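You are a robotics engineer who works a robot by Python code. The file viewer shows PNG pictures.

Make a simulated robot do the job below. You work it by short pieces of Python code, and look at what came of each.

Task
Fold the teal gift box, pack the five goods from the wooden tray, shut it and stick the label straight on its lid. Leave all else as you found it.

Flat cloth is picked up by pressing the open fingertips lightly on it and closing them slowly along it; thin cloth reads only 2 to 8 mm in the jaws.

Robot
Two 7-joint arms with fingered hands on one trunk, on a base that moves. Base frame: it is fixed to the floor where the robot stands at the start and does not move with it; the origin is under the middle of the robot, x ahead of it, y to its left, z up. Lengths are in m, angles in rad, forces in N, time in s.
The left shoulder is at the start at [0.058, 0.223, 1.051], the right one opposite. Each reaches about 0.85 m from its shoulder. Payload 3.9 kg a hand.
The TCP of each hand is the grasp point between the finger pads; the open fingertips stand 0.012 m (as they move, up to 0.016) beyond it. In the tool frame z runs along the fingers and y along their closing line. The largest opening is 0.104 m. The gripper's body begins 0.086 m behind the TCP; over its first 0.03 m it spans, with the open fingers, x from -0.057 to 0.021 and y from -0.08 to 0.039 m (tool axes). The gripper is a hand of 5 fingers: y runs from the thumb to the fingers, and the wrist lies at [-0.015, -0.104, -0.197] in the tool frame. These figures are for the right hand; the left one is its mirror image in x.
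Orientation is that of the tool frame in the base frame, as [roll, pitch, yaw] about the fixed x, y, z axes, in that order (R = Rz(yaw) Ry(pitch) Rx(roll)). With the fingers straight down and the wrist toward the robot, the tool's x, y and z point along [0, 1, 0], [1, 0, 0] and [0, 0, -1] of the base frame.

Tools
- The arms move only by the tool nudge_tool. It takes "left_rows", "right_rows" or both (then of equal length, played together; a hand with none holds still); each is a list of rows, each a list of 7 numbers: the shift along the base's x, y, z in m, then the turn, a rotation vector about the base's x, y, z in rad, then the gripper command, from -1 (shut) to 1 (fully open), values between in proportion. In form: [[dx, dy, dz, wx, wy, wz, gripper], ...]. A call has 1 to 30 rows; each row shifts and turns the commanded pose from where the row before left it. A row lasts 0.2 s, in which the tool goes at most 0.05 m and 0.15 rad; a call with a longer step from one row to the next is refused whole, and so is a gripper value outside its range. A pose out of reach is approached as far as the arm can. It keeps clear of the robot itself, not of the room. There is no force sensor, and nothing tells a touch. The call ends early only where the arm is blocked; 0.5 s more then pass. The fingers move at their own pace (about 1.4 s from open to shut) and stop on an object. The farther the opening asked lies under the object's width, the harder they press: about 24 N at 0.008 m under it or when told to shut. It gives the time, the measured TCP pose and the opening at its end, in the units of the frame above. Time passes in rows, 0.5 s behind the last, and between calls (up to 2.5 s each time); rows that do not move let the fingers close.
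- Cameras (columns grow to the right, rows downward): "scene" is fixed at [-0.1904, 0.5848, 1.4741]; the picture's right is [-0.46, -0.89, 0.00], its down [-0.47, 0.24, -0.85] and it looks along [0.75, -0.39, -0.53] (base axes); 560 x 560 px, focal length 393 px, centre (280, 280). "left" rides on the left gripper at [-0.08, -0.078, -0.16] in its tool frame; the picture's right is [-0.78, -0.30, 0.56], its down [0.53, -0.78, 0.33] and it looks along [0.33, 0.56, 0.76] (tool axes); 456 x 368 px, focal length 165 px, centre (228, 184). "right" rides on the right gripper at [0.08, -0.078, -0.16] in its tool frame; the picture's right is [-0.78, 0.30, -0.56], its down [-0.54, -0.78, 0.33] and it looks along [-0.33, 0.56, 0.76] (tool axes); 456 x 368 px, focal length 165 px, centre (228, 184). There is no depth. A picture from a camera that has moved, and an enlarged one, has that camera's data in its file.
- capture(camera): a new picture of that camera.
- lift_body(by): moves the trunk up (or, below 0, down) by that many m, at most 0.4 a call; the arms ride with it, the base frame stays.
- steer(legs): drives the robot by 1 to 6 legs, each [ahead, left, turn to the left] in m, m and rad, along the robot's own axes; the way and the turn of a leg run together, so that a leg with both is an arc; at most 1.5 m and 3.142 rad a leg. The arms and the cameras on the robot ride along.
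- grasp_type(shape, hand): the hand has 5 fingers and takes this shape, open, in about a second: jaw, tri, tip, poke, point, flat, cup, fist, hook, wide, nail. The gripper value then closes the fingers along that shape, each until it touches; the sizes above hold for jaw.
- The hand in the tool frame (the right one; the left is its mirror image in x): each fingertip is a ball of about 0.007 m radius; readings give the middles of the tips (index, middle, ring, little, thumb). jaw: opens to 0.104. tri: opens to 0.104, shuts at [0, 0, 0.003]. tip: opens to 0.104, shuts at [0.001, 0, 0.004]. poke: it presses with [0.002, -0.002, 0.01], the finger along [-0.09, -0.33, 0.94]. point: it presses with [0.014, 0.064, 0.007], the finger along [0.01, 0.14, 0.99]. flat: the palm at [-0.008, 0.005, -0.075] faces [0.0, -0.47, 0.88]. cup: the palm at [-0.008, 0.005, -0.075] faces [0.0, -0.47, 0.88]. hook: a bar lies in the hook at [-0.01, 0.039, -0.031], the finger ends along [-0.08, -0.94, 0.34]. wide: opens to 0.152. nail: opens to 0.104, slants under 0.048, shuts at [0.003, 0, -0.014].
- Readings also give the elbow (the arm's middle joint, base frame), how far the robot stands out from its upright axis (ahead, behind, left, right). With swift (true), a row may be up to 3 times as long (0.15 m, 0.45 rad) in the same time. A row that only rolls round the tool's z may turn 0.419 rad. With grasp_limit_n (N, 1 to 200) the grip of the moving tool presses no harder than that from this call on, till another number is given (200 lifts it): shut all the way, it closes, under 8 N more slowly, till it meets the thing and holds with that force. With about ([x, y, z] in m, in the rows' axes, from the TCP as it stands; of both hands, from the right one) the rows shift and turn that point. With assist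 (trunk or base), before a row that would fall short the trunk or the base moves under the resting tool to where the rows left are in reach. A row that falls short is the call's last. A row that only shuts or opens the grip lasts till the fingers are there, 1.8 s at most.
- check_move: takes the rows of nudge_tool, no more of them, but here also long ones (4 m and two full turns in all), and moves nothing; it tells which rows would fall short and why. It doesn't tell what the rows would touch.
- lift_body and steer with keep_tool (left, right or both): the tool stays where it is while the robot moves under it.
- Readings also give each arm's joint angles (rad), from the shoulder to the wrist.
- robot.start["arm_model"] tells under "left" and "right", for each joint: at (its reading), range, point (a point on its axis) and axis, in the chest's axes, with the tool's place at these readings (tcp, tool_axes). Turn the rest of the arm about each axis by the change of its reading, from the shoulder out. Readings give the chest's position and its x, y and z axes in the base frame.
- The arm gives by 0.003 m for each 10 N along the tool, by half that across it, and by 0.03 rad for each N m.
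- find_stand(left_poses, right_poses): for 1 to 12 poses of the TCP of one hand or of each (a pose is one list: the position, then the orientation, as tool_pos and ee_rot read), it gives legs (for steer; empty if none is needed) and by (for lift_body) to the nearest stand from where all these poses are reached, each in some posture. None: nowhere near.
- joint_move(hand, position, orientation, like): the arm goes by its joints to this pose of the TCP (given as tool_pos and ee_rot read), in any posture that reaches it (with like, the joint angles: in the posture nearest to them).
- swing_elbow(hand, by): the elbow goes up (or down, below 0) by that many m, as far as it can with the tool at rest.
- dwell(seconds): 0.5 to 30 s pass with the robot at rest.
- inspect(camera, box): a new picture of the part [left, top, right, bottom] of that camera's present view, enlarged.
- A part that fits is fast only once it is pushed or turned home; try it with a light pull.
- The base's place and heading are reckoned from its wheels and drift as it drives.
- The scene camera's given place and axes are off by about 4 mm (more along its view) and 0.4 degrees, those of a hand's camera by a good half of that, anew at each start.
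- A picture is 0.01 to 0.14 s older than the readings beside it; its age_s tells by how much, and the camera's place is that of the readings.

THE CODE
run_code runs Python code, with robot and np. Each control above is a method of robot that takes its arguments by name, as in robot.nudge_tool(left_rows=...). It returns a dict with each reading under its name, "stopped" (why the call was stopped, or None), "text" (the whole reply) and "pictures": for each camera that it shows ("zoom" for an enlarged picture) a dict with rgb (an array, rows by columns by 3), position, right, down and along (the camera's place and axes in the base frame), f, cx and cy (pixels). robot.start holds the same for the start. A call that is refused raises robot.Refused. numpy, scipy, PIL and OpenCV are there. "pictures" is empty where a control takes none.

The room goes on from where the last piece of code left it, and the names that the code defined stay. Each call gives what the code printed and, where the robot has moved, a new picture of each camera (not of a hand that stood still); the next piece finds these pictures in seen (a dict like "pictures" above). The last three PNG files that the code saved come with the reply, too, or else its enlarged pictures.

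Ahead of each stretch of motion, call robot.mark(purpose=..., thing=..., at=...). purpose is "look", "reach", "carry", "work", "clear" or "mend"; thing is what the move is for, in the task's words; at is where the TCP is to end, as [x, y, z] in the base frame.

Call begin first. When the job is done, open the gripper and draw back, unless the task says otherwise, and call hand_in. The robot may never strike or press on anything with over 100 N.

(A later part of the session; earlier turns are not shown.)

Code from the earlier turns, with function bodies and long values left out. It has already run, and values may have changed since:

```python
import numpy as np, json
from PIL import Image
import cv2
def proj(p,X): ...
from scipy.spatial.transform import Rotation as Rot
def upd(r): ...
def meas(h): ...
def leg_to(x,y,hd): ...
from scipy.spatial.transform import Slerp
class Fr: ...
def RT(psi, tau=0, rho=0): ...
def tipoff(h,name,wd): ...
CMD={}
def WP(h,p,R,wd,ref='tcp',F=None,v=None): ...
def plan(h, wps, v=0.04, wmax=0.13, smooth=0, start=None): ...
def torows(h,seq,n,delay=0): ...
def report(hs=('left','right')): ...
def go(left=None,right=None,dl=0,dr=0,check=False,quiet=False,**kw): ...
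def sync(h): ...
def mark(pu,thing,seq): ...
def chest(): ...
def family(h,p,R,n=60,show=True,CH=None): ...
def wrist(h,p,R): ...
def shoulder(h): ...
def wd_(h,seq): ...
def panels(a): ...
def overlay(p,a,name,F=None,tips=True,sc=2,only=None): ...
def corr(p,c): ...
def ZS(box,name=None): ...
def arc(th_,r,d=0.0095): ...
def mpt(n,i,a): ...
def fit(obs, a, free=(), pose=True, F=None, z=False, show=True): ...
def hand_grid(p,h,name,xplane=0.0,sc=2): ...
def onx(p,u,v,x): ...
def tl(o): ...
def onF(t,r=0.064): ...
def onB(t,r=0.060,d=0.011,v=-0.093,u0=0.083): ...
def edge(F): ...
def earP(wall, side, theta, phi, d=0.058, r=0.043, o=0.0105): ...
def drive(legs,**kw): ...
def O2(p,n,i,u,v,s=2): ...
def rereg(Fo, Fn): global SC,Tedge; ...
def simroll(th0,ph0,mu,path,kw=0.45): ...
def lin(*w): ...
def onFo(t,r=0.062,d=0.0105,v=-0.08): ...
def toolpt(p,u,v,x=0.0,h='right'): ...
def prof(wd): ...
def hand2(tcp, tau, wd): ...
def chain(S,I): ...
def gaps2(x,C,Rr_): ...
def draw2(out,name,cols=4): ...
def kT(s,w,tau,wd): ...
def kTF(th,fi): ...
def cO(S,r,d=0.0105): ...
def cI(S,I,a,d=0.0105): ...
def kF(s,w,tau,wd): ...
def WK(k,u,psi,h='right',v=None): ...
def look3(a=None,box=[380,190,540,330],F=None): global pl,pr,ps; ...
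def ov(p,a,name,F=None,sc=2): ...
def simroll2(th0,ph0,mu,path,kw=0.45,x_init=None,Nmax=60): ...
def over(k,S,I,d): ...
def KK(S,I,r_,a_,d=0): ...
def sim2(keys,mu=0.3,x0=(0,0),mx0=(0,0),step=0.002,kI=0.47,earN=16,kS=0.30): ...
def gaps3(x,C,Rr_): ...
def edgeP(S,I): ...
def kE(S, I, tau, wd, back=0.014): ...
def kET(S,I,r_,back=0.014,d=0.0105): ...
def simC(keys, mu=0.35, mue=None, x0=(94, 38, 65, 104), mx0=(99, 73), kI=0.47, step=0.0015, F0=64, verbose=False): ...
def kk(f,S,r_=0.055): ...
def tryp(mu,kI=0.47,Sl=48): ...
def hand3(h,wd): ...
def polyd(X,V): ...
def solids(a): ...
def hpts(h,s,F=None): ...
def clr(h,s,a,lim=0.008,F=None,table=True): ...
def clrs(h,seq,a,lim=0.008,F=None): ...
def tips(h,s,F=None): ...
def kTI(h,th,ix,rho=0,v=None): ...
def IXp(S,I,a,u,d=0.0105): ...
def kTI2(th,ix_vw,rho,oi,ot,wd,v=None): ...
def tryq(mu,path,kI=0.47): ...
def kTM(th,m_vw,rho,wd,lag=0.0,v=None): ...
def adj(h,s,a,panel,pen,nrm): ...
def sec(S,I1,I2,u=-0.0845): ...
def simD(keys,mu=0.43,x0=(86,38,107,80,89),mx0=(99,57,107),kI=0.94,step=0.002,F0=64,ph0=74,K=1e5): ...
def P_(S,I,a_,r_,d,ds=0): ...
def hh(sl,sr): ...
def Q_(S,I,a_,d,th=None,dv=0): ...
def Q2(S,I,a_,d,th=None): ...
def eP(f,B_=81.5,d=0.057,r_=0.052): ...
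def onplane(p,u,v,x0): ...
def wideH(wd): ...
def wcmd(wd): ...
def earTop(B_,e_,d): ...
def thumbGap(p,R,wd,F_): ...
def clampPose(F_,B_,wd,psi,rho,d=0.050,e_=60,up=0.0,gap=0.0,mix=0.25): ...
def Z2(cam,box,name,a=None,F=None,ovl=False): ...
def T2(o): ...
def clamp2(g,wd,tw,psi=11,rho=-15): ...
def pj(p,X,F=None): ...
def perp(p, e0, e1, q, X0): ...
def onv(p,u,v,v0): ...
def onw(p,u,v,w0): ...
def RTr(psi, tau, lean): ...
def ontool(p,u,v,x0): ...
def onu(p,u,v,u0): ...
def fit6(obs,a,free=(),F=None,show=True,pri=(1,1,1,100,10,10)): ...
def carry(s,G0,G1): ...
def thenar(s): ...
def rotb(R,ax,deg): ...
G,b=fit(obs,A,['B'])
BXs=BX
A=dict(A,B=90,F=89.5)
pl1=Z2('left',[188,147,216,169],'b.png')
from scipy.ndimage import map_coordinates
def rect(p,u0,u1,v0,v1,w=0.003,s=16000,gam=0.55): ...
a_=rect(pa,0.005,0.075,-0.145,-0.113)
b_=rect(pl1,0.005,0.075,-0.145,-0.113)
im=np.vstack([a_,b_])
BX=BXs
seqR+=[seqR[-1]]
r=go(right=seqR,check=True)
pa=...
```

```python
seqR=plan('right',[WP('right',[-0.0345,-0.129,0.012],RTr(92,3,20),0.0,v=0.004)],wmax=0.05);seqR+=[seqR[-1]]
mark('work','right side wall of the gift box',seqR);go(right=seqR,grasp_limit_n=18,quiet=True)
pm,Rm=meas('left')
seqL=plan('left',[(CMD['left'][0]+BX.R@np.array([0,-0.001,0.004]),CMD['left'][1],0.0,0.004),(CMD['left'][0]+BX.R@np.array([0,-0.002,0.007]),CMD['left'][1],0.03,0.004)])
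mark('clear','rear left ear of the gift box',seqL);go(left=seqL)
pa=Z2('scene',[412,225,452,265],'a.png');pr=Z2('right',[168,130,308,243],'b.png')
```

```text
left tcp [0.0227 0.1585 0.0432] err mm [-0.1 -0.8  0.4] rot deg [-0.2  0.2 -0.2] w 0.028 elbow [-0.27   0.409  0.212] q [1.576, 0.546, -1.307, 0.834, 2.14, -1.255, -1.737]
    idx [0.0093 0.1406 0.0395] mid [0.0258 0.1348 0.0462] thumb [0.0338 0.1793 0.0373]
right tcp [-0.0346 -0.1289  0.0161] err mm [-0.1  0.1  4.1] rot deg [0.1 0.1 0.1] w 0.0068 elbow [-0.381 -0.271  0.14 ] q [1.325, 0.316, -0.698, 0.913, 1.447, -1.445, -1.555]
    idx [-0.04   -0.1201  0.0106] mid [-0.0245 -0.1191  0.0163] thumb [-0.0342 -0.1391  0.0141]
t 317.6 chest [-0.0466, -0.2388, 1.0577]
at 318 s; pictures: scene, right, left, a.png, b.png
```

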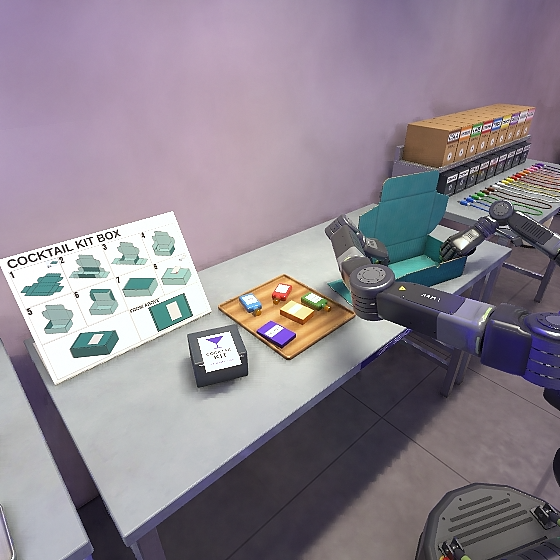

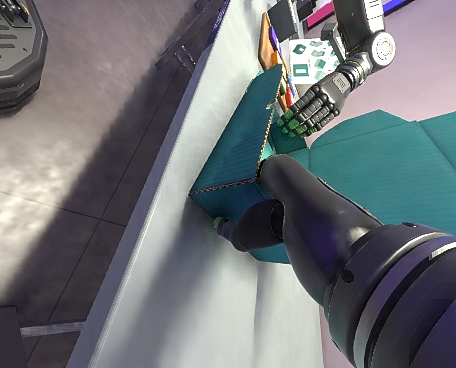

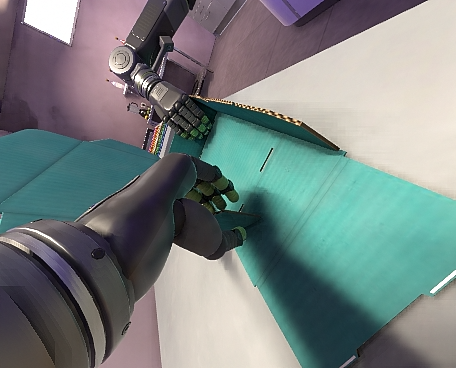

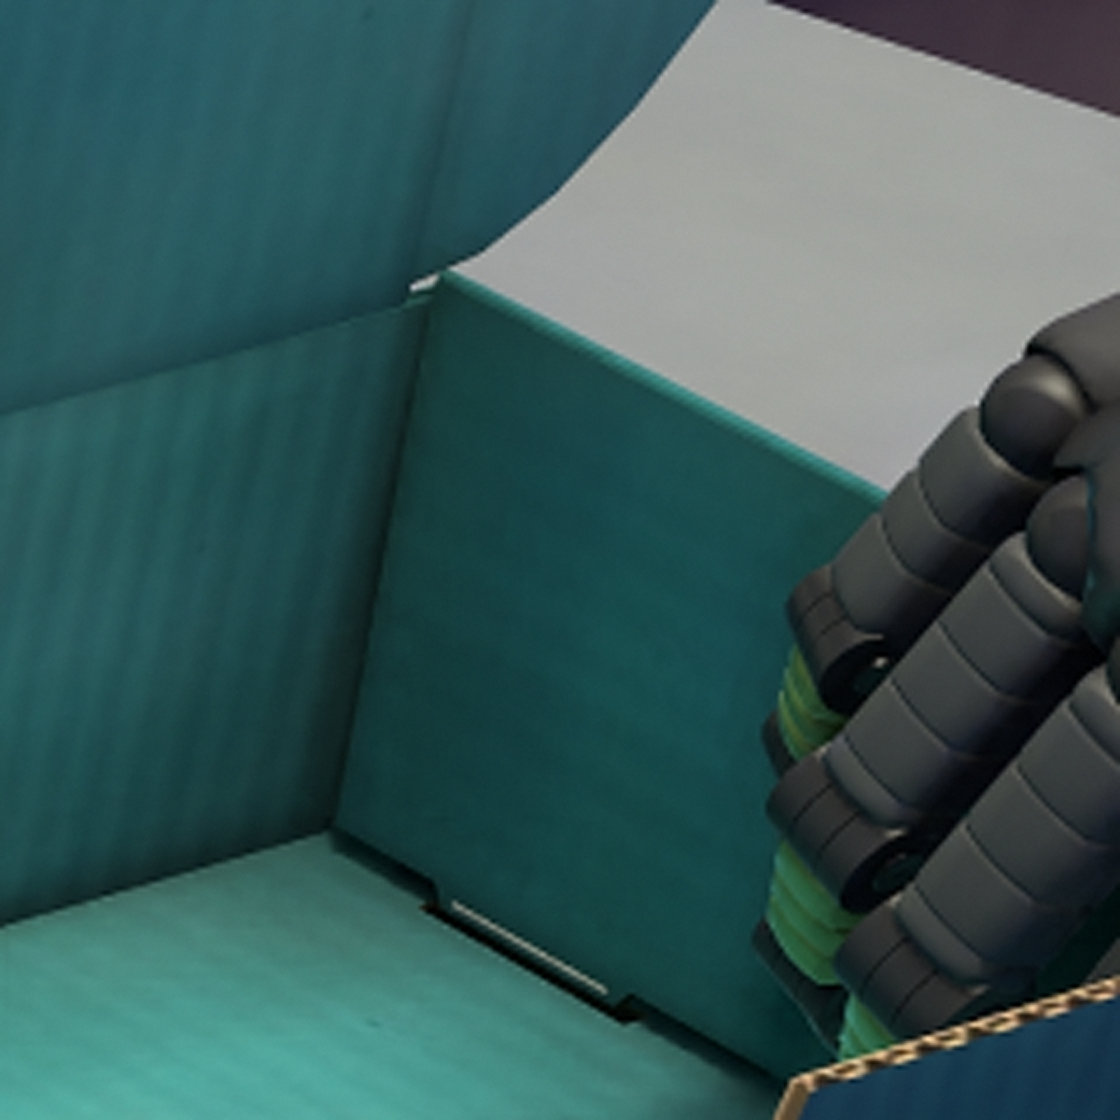

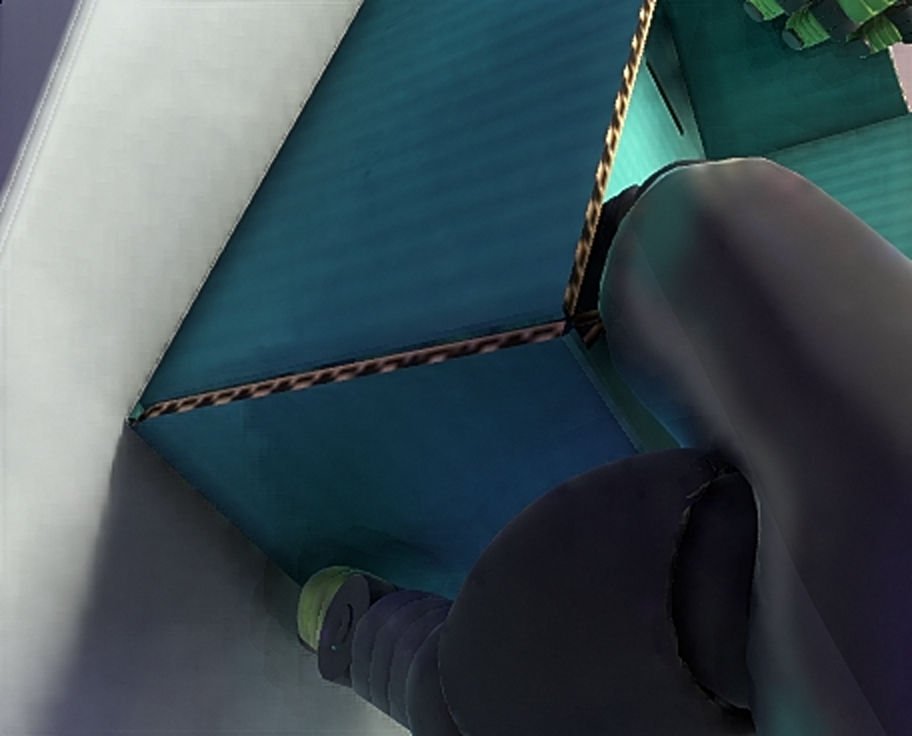

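```python
BX=G;A=dict(A,B=90.5,F=89.5,eBL=62)
Rp=RT(-78,14,3);pb=BX.b(CMD['left'][0]);Rb=BX.R.T@CMD['left'][1]
sl_=Slerp([0,1],Rot.from_matrix([Rb,Rp]))
hov=WP('left',[0.023,-0.1245,0.101],Rp,0.0,ref='im',v=0.02)
wl=[WP('left',pb+[-0.006,-0.002,0.052],Rb,0.03,v=0.03),WP('left',[0.008,0.10,0.112],sl_(0.25).as_matrix(),0.015),WP('left',[0.014,-0.085,0.112],Rp,0.0),hov]
seqL=plan('left',wl,smooth=1)
clrs('left',seqL,A);sr=(*meas('right'),0.009);print([hh(s,sr) for s in seqL[-3:]],hh(WP('left',[0.023,-0.1245,0.087],Rp,0.0,ref='im')[:3],sr))
print(tips('left',seqL[-1]))
r=go(left=seqL,check=True)
```

```text
0 [0.023 0.16  0.071] 0.588 {}
1 [0.018 0.147 0.093] 0.584 {}
2 [0.013 0.117 0.106] 0.579 {}
3 [0.01  0.079 0.111] 0.578 {}
4 [0.01  0.041 0.112] 0.583 {}
5 [0.011 0.002 0.112] 0.591 {}
6 [ 0.012 -0.037  0.112] 0.602 {}
7 [ 0.014 -0.072  0.111] 0.613 {}
8 [ 0.016 -0.098  0.108] 0.625 {}
9 [ 0.019 -0.117  0.103] 0.636 {}
[(np.float64(0.021), np.str_('index'), np.str_('little')), (np.float64(0.012), np.str_('index'), np.str_('little')), (np.float64(0.015), np.str_('thumb'), np.str_('little'))] (np.float64(0.012), np.str_('thumb'), np.str_('little'))
{'thumb': array([ 0.018, -0.111,  0.099]), 'index': array([ 0.015, -0.126,  0.101]), 'middle': array([ 0.031, -0.123,  0.101]), 'ring': array([ 0.048, -0.119,  0.106])}
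10 rows: left hand would fall short: row 10 (row 10: joint 4 at its end (1 is at the shoulder); short by 0.007 m and 0.0 rad; the last pose is in reach with the trunk moved by -0.05 m; with assist the robot looks for a place from which the rows are in reach)
left fingertips at the last pose, as now bent (base frame): [[0.618, -0.484, 0.905], [0.636, -0.48, 0.906], [0.652, -0.476, 0.911], [0.665, -0.472, 0.923], [0.618, -0.439, 0.895]]
at 318 s; pictures: scene
```

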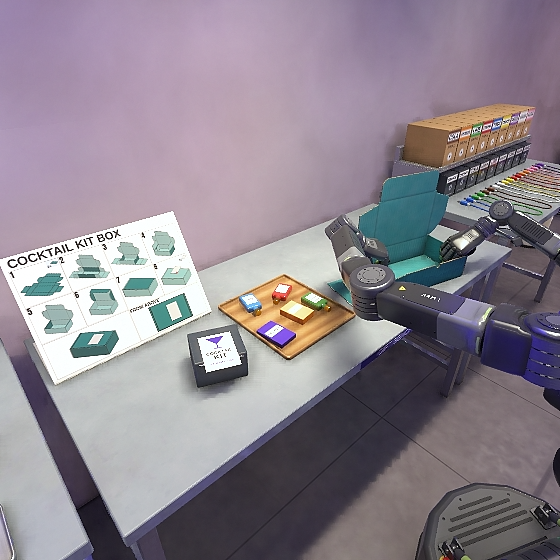

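```python
Rp=RT(-78,21,5);sl_=Slerp([0,1],Rot.from_matrix([Rb,Rp]))
hov=WP('left',[0.025,-0.1245,0.100],Rp,0.0,ref='im',v=0.02)
wl=[WP('left',pb+[-0.006,-0.002,0.052],Rb,0.03,v=0.03),WP('left',[0.008,0.10,0.112],sl_(0.25).as_matrix(),0.015),WP('left',[0.016,-0.085,0.11],Rp,0.0),hov]
seqL=plan('left',wl,smooth=1);low=WP('left',[0.025,-0.1245,0.087],Rp,0.0,ref='im')[:3]
wd_('left',seqL);print([hh(s,sr) for s in seqL[-3:]],hh(low,sr),clr('left',low,A))
r=go(left=seqL+[low],check=True)
if 'every row' in r['text']:
    mark('reach','right side wall of the gift box',seqL);go(left=seqL)
    pl=Z2('left',[190,150,300,239],'c.png');pa=Z2('scene',[412,215,462,265],'a.png');pr=robot.capture(camera='right')['pictures']['right'];overlay(pr,A,'b.png')
```

```text
left wrist dist [0.588 0.584 0.578 0.576 0.579 0.585 0.593 0.601 0.612 0.622]
[(np.float64(0.022), np.str_('index'), np.str_('little')), (np.float64(0.014), np.str_('index'), np.str_('little')), (np.float64(0.016), np.str_('thumb'), np.str_('little'))] (np.float64(0.013), np.str_('thumb'), np.str_('little')) {'middle-eBR': 7, 'middle-SR': 2, 'index-SR': -1, 'middle-IR': -1, 'thumb-IR': 2, 'ring-IR': 5, 'index-IR': -1}
11 rows: every row is in reach
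left fingertips at the last pose, as now bent (base frame): [[0.62, -0.483, 0.892], [0.638, -0.479, 0.894], [0.653, -0.475, 0.899], [0.666, -0.47, 0.912], [0.621, -0.44, 0.878]]
left tcp [ 0.0193 -0.1168  0.1025] err mm [-1.5  0.4  1.5] rot deg [ 0.  -0.2 -0.3] w 0.0 elbow [-0.256  0.232  0.239] q [1.681, -0.023, -1.36, 0.52, 2.058, -0.833, -0.969]
    idx [ 0.0162 -0.1248  0.0987] mid [ 0.0311 -0.1187  0.1005] thumb [ 0.0211 -0.1181  0.1026]
right tcp [-0.0346 -0.126   0.0169] err mm [-1.1 -1.   4.9] rot deg [ 0.1 -0.2  0.1] w 0.0074 elbow [-0.381 -0.263  0.14 ] q [1.323, 0.318, -0.7, 0.915, 1.445, -1.442, -1.555]
    idx [-0.0398 -0.1171  0.0114] mid [-0.024  -0.1161  0.0179] thumb [-0.0331 -0.1363  0.0151]
t 321.0 chest [-0.0466, -0.2397, 1.0591]
at 323 s; pictures: scene, left, c.png, a.png, b.png
```

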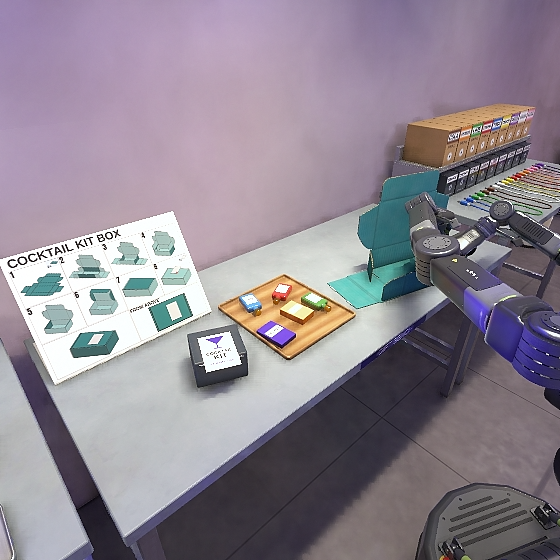

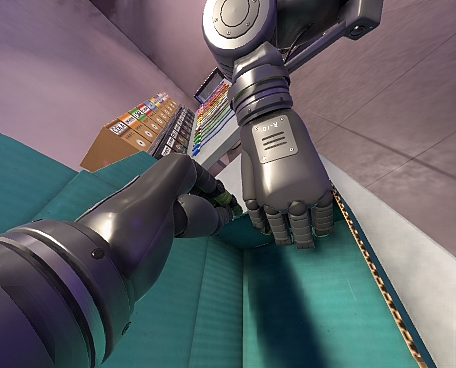

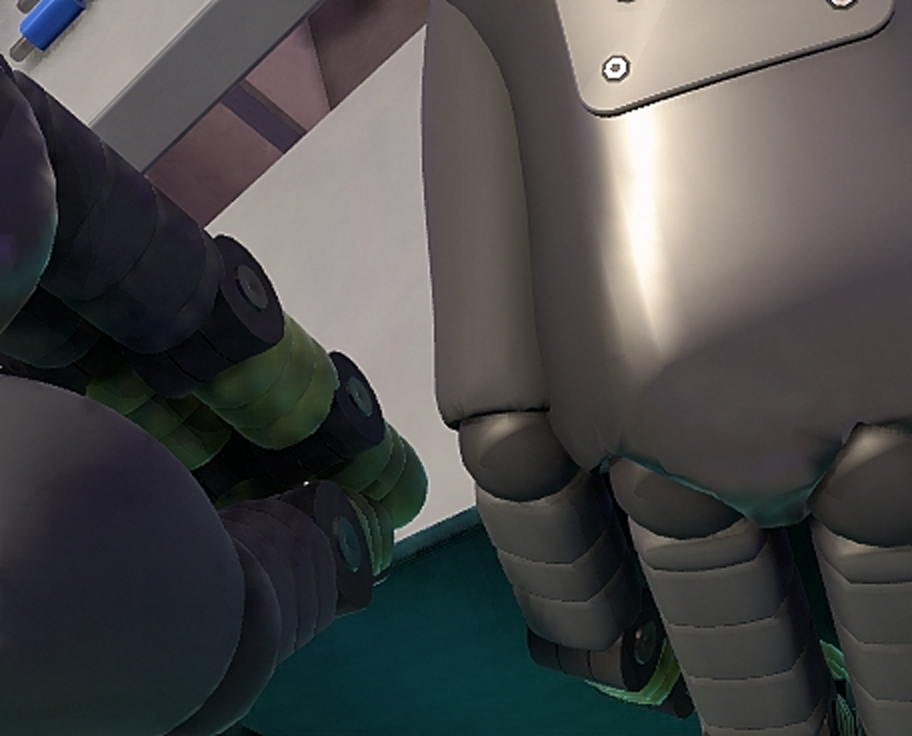

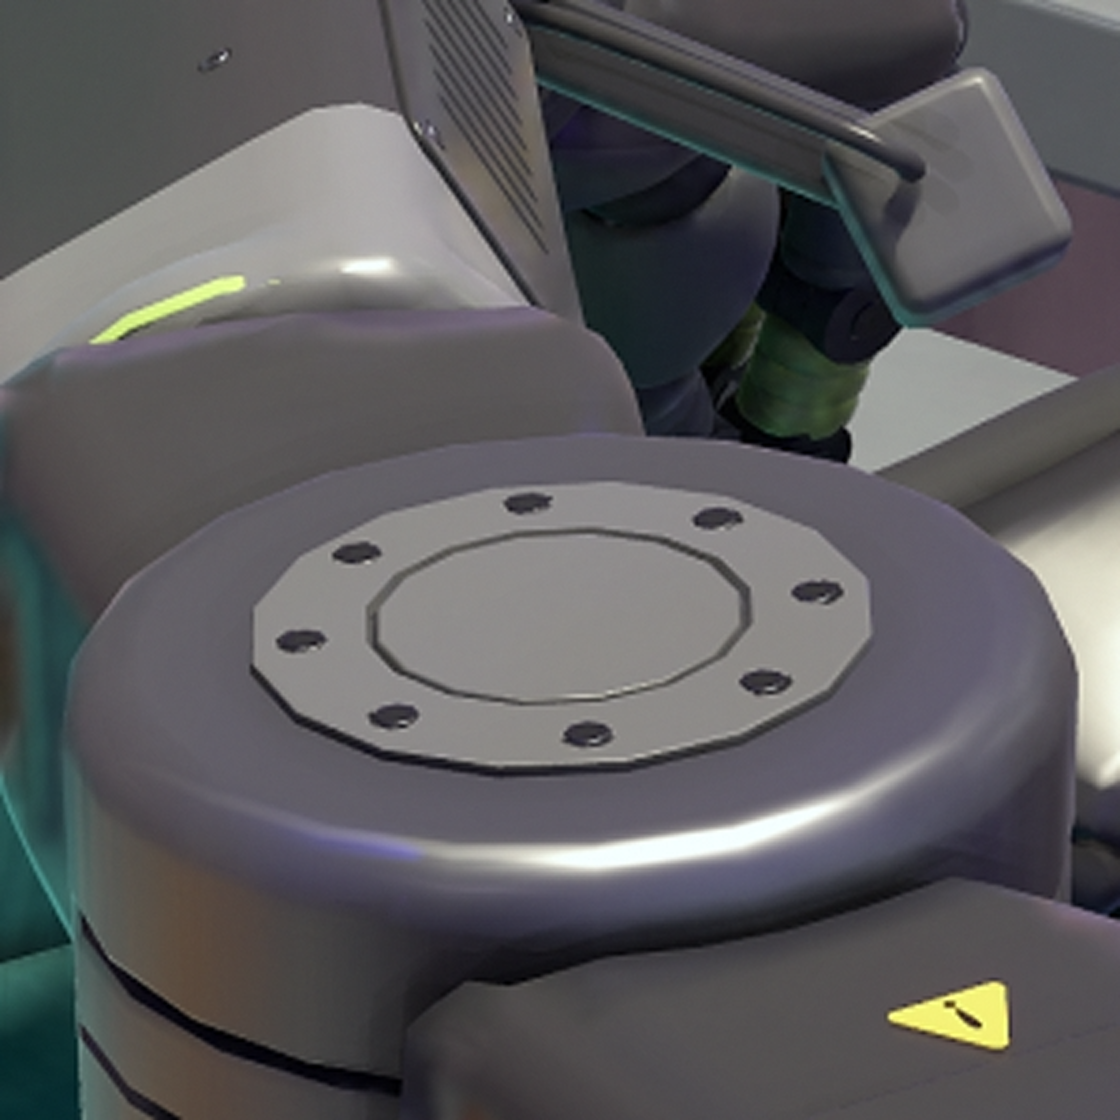

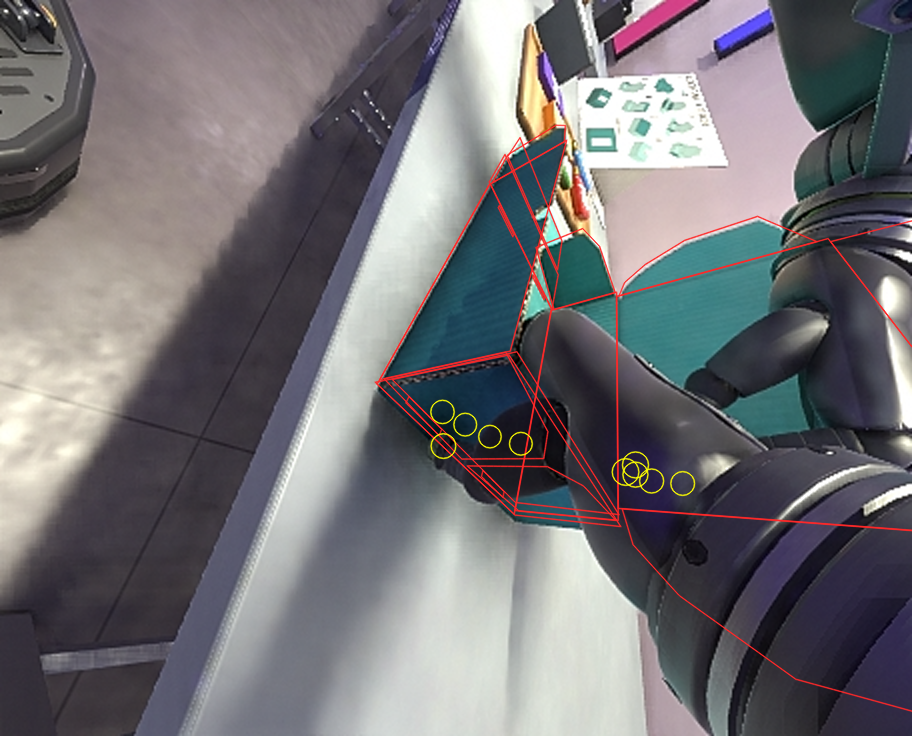

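```python
r=robot.capture(camera='left');print([k for k in r.keys()])
if 'left_fingertips' in r: upd(r);report(('left',))
pl=Z2('left',[215,185,285,262],'c.png');overlay(pl,A,'b.png')
```

```text
['stopped', 'text', 'taken', 'pictures']
at 325 s; pictures: c.png, b.png
```

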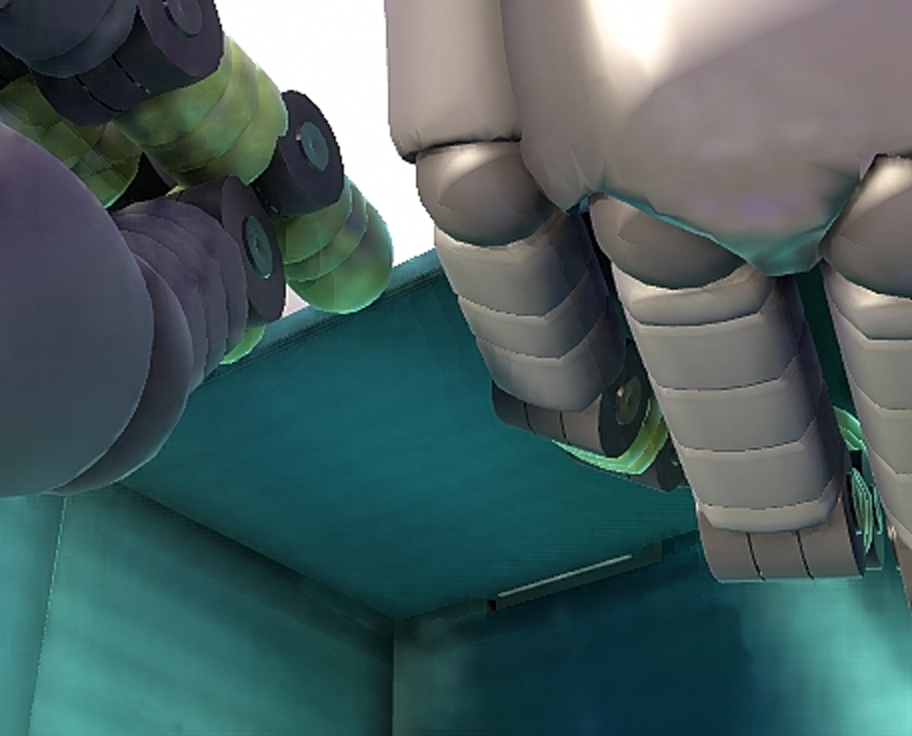

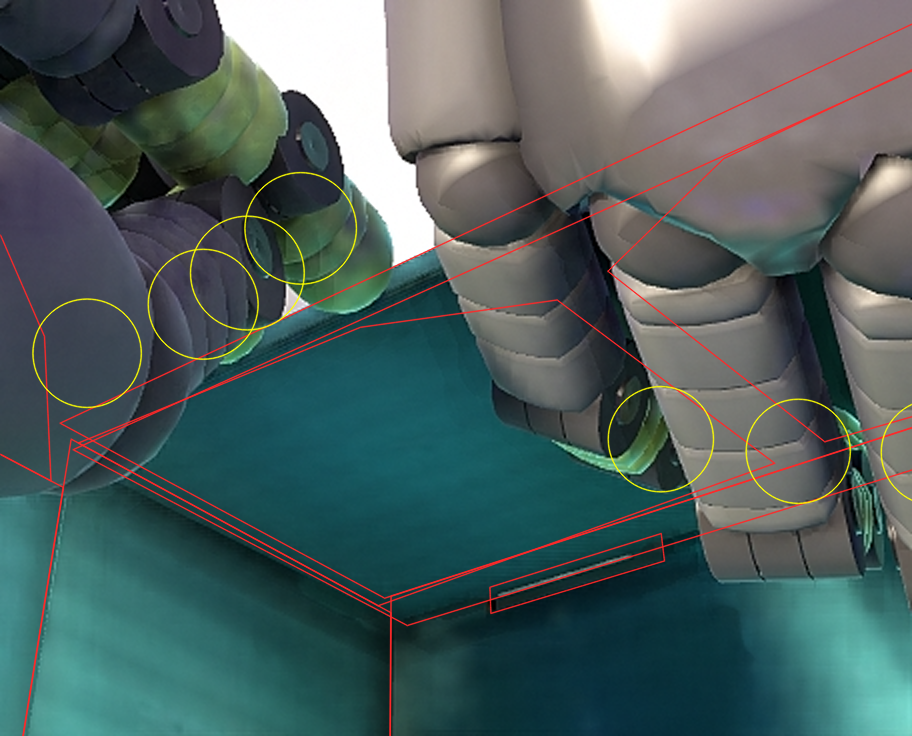

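```python
Rp=RT(-79,20,4)
h1_=WP('left',[0.026,-0.1245,0.096],Rp,0.012,ref='im',v=0.004);low=WP('left',[0.026,-0.1245,0.087],Rp,0.012,ref='im')[:3]
seqL=plan('left',[h1_]);seqL+=[seqL[-1]]
print(hh(low,sr),clr('left',low,A));wd_('left',seqL)
r=go(left=seqL+[low,WP('left',[0.026,-0.1245,0.072],Rp,0.012,ref='im')[:3]],check=True)
if 'every row' in r['text']:
    mark('reach','right side wall of the gift box',seqL);go(left=seqL)
    pl=Z2('left',[215,185,285,262],'c.png');overlay(pl,A,'b.png')
```

```text
(np.float64(0.013), np.str_('thumb'), np.str_('little')) {'middle-eBR': 6, 'middle-SR': 2, 'index-SR': -1, 'middle-IR': -1, 'index-IR': -1, 'ring-IR': 4}
left wrist dist [0.623 0.624 0.626 0.626]
6 rows: every row is in reach
left fingertips at the last pose, as now bent (base frame): [[0.619, -0.457, 0.869], [0.637, -0.458, 0.87], [0.651, -0.453, 0.875], [0.664, -0.449, 0.888], [0.627, -0.463, 0.878]]
left tcp [ 0.0213 -0.1127  0.097 ] err mm [ 0.3 -1.1  1.9] rot deg [-0.  -0.1 -0.3] w 0.0054 elbow [-0.263  0.219  0.239] q [1.679, -0.056, -1.335, 0.429, 2.079, -0.895, -1.03]
    idx [ 0.0145 -0.1147  0.0952] mid [ 0.0346 -0.118   0.0988] thumb [ 0.0232 -0.1183  0.1036]
right tcp [-0.0349 -0.1262  0.0166] err mm [-1.4 -1.2  4.6] rot deg [ 0.1 -0.   0.2] w 0.0069 elbow [-0.381 -0.263  0.14 ] q [1.323, 0.318, -0.7, 0.915, 1.445, -1.443, -1.555]
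    idx [-0.0388 -0.1172  0.0128] mid [-0.0226 -0.1171  0.0177] thumb [-0.0333 -0.1365  0.0148]
t 328.1 chest [-0.0467, -0.2397, 1.0591]
at 328 s; pictures: scene, left, c.png, b.png
```

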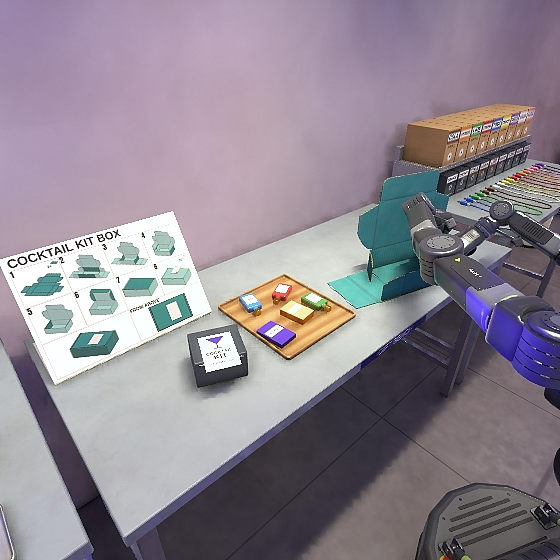

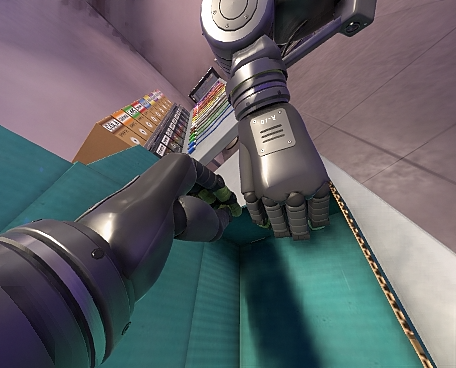

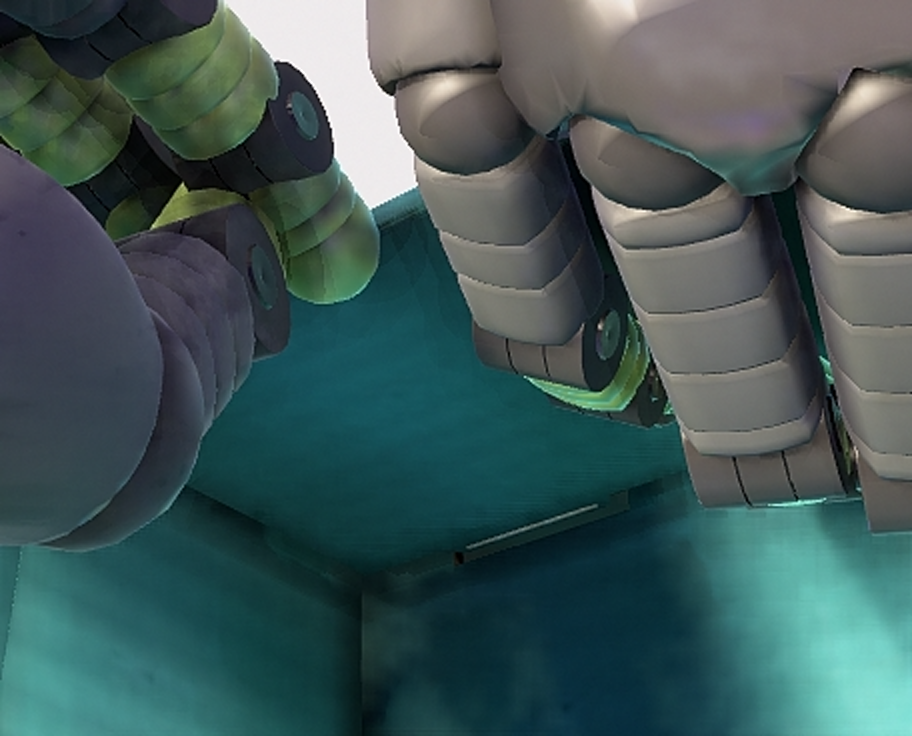

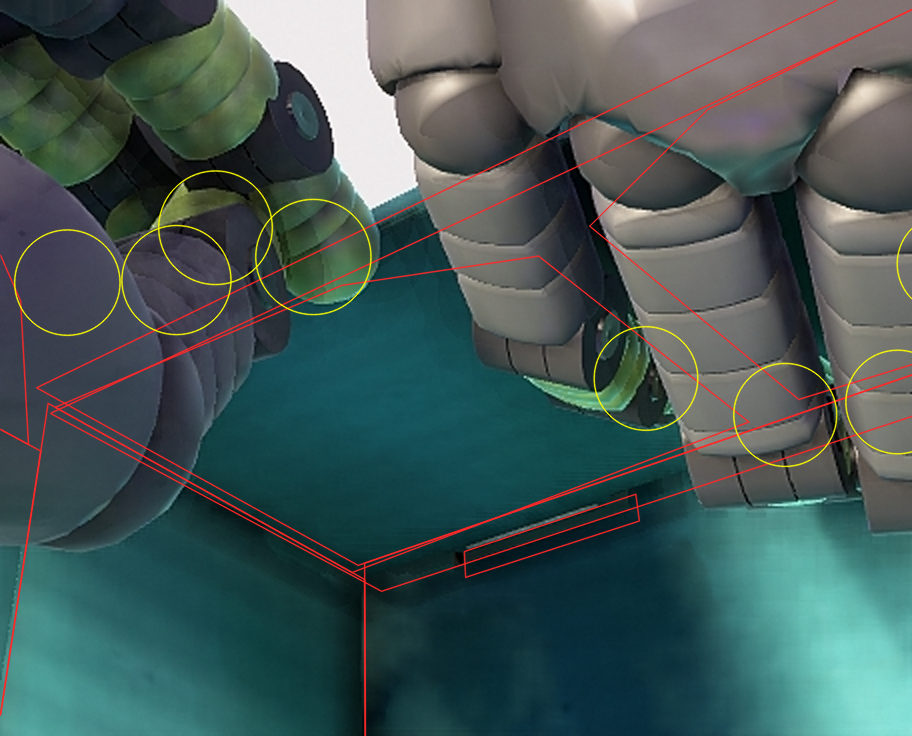

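```python
Rp=RT(-84,19,4)
h1_=WP('left',[0.028,-0.1245,0.097],Rp,0.032,ref='im',v=0.004);low=WP('left',[0.028,-0.1245,0.087],Rp,0.032,ref='im')[:3]
seqL=plan('left',[h1_]);seqL+=[seqL[-1]]
print(hh(low,sr),clr('left',low,A));wd_('left',seqL)
r=go(left=seqL+[low,WP('left',[0.028,-0.1245,0.072],Rp,0.032,ref='im')[:3]],check=True)
if 'every row' in r['text']:
    mark('reach','right side wall of the gift box',seqL);go(left=seqL)
    pl=Z2('left',[205,175,285,262],'c.png');overlay(pl,A,'b.png')
```

```text
(np.float64(0.018), np.str_('index'), np.str_('little')) {'middle-eBR': 6, 'index-eBR': 8, 'middle-SR': 1, 'index-SR': 0, 'ring-SR': 7, 'middle-IR': -1, 'index-IR': -2, 'ring-IR': 4}
left wrist dist [0.63  0.633 0.637 0.637]
6 rows: left hand would fall short: row 3 (row 3: the arm is stretched; short by 0.003 m and 0.017 rad; the last pose is in reach with the trunk moved by -0.15 m; with assist the robot looks for a place from which the rows are in reach)
left fingertips at the last pose, as now bent (base frame): [[0.619, -0.447, 0.868], [0.639, -0.451, 0.87], [0.654, -0.456, 0.875], [0.668, -0.452, 0.888], [0.627, -0.452, 0.875]]
at 330 s; pictures: scene
```

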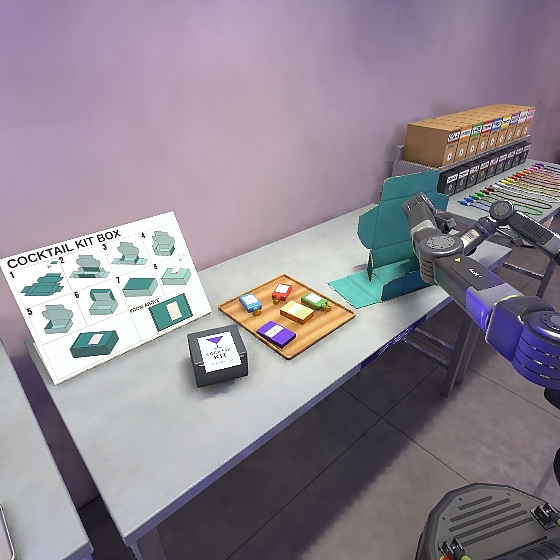

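```python
Rp=RT(-79,19,4)
h1_=WP('left',[0.027,-0.1245,0.097],Rp,0.032,ref='im',v=0.004);low=WP('left',[0.027,-0.1245,0.087],Rp,0.032,ref='im')[:3]
seqL=plan('left',[h1_]);seqL+=[seqL[-1]]
print(hh(low,sr),clr('left',low,A));wd_('left',seqL)
r=go(left=seqL+[low,WP('left',[0.027,-0.1245,0.072],Rp,0.032,ref='im')[:3]],check=True)
if 'every row' in r['text']:
    mark('reach','right side wall of the gift box',seqL);go(left=seqL)
    pl=Z2('left',[205,175,285,262],'c.png');overlay(pl,A,'b.png')
```

```text
(np.float64(0.017), np.str_('thumb'), np.str_('little')) {'middle-eBR': 6, 'middle-SR': 2, 'index-SR': -1, 'middle-IR': -1, 'index-IR': -1, 'ring-IR': 4}
left wrist dist [0.625 0.624 0.623 0.623]
6 rows: every row is in reach
left fingertips at the last pose, as now bent (base frame): [[0.616, -0.449, 0.868], [0.636, -0.451, 0.87], [0.652, -0.454, 0.875], [0.665, -0.448, 0.888], [0.625, -0.452, 0.875]]
left tcp [ 0.0193 -0.1015  0.0952] err mm [-1.1  0.8  2.1] rot deg [-0.3 -0.1  0. ] w 0.0302 elbow [-0.254  0.238  0.239] q [1.674, 0.002, -1.356, 0.529, 2.053, -0.874, -0.965]
    idx [ 0.0181 -0.1249  0.0986] mid [ 0.0341 -0.1218  0.0999] thumb [ 0.0159 -0.0809  0.0851]
right tcp [-0.0344 -0.1259  0.0172] err mm [-0.9 -0.9  5.2] rot deg [ 0.2 -0.1  0.2] w 0.0055 elbow [-0.381 -0.263  0.14 ] q [1.323, 0.318, -0.7, 0.915, 1.445, -1.442, -1.555]
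    idx [-0.0393 -0.1173  0.0127] mid [-0.023  -0.1175  0.017 ] thumb [-0.0328 -0.1362  0.0154]
t 333.6 chest [-0.0466, -0.2396, 1.0591]
at 334 s; pictures: scene, left, c.png, b.png
```

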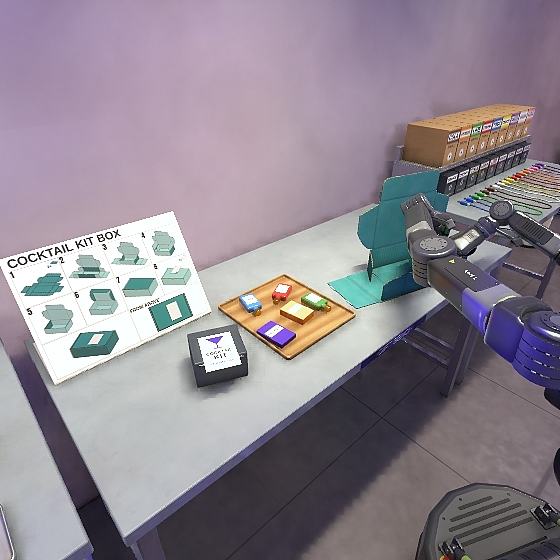

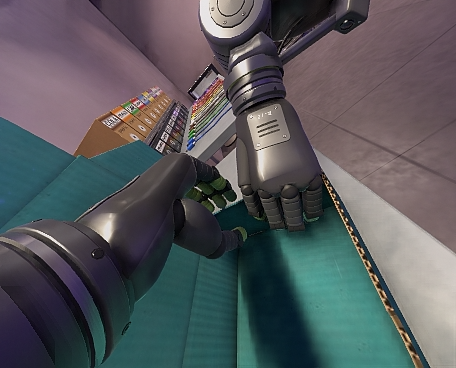

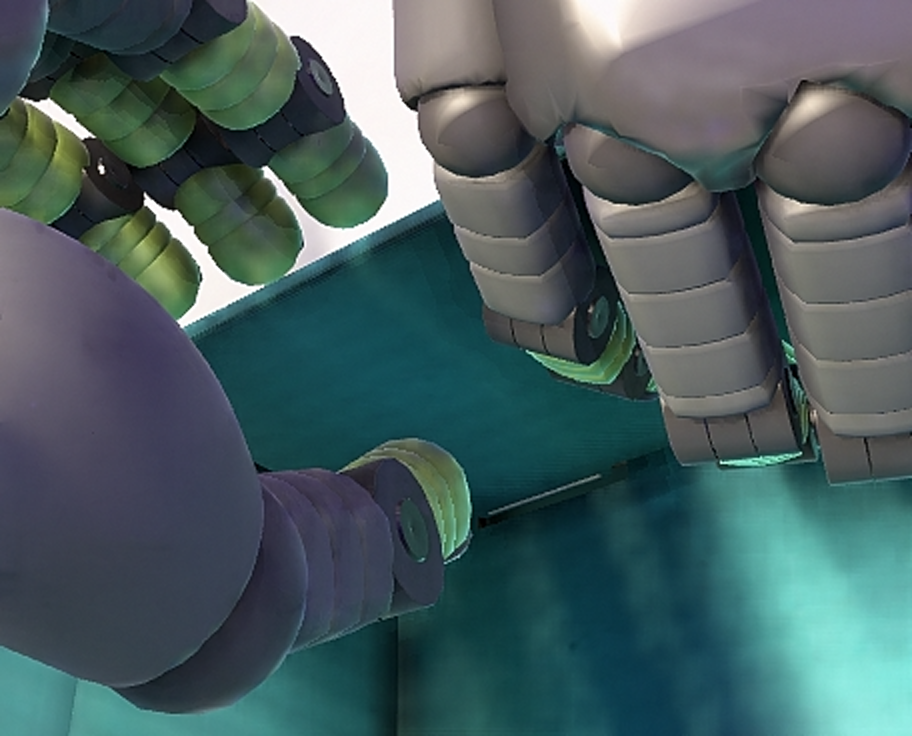

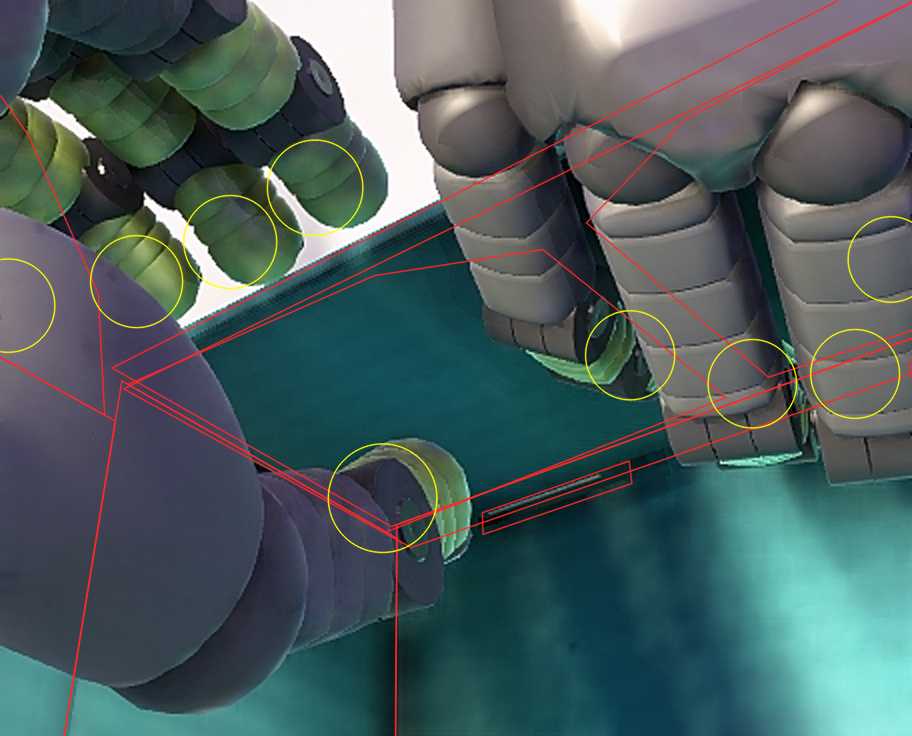

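```python
seqL=plan('left',[WP('left',[0.027,-0.1255,0.090],Rp,0.032,ref='im',v=0.005),WP('left',[0.027,-0.125,0.076],Rp,0.032,ref='im',v=0.004)]);seqL+=[seqL[-1]]
mark('work','right side wall of the gift box',seqL);go(left=seqL)
pl=Z2('left',[205,175,285,262],'c.png');pr=Z2('right',[168,130,308,243],'b.png')
```

```text
left tcp [ 0.017  -0.1052  0.0832] err mm [-3.4 -2.4 11.1] rot deg [-1.1 -0.8 -0.2] w 0.0334 elbow [-0.254  0.234  0.226] q [1.646, -0.01, -1.335, 0.51, 2.051, -0.857, -1.009]
    idx [ 0.0157 -0.1285  0.087 ] mid [ 0.032  -0.1277  0.0891] thumb [ 0.0138 -0.0847  0.0728]
right tcp [-0.0346 -0.1258  0.0172] err mm [-1.1 -0.8  5.2] rot deg [ 0.2 -0.2  0.2] w 0.0055 elbow [-0.378 -0.262  0.14 ] q [1.325, 0.312, -0.7, 0.902, 1.445, -1.438, -1.56]
    idx [-0.0394 -0.1176  0.0123] mid [-0.0232 -0.1174  0.017 ] thumb [-0.033  -0.1361  0.0154]
t 335.4 chest [-0.0479, -0.2389, 1.0586]
at 335 s; pictures: scene, left, c.png, b.png
```

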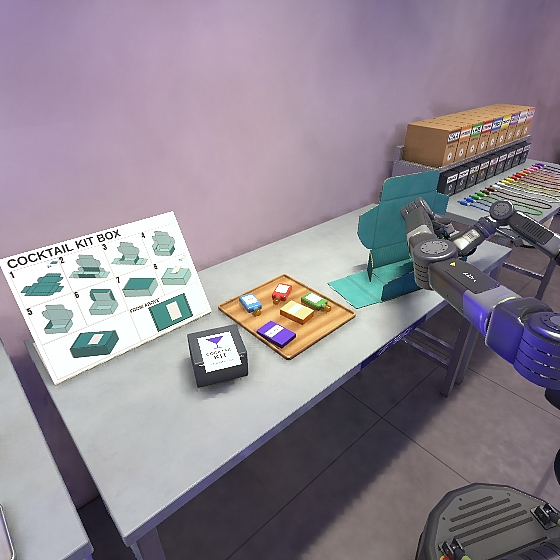

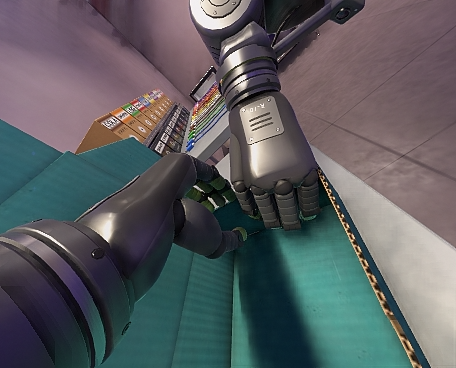

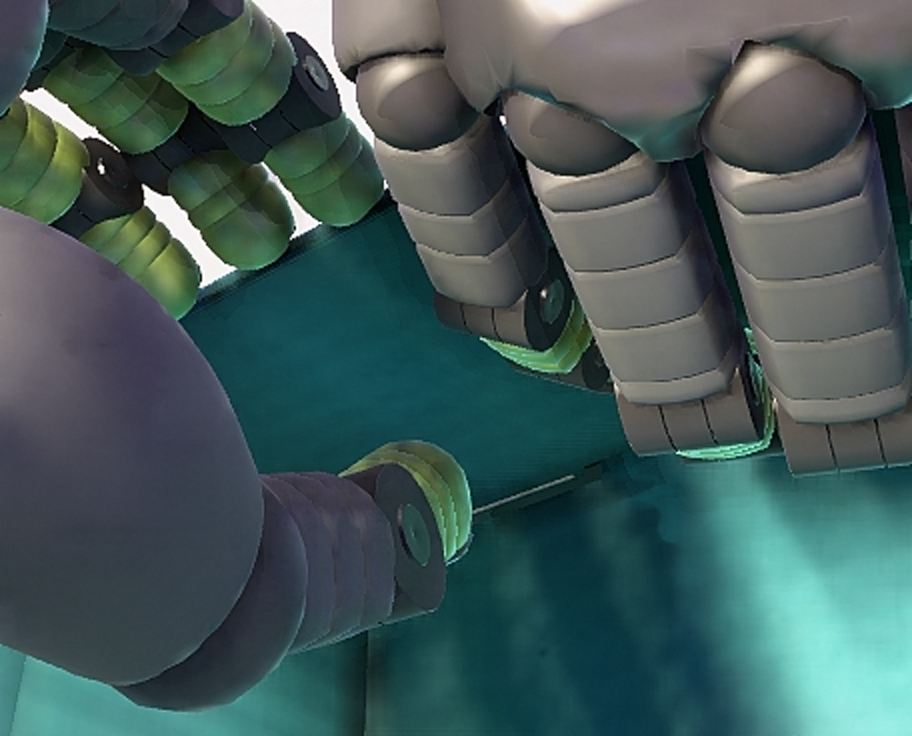

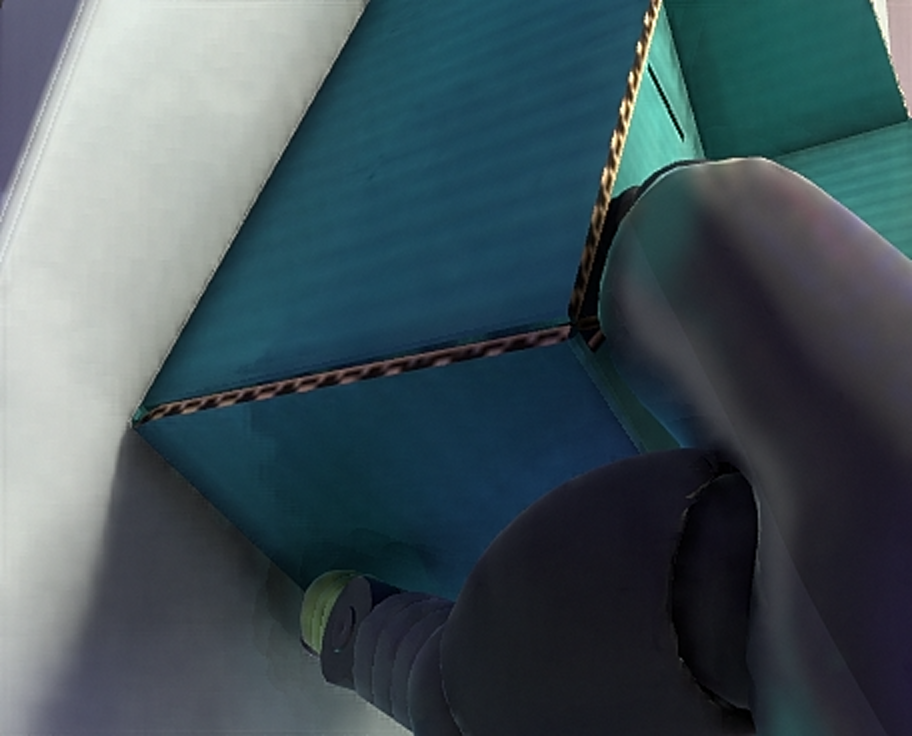

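```python
seqL=plan('left',[WP('left',[0.028,-0.1215,0.068],Rp,0.032,ref='im',v=0.003)]);seqL+=[seqL[-1]]
mark('work','right side wall of the gift box',seqL);go(left=seqL)
pl=Z2('left',[205,175,285,262],'c.png');pr=Z2('right',[235,165,285,205],'b.png')
```

```text
left tcp [ 0.019  -0.1044  0.0832] err mm [-2.4 -5.1 19.1] rot deg [-2.1 -1.3 -0.2] w 0.0335 elbow [-0.258  0.24   0.223] q [1.632, 0.002, -1.319, 0.527, 2.054, -0.845, -1.026]
    idx [ 0.0163 -0.1299  0.0876] mid [ 0.034  -0.1268  0.0896] thumb [ 0.0159 -0.0841  0.0724]
right tcp [-0.0347 -0.1258  0.0172] err mm [-1.2 -0.8  5.2] rot deg [ 0.2 -0.2  0. ] w 0.0054 elbow [-0.378 -0.262  0.143] q [1.326, 0.311, -0.7, 0.894, 1.445, -1.438, -1.566]
    idx [-0.0395 -0.1176  0.0123] mid [-0.0233 -0.1175  0.017 ] thumb [-0.0332 -0.1361  0.0154]
t 336.7 chest [-0.0491, -0.2383, 1.0593]
at 337 s; pictures: scene, c.png, b.png
```

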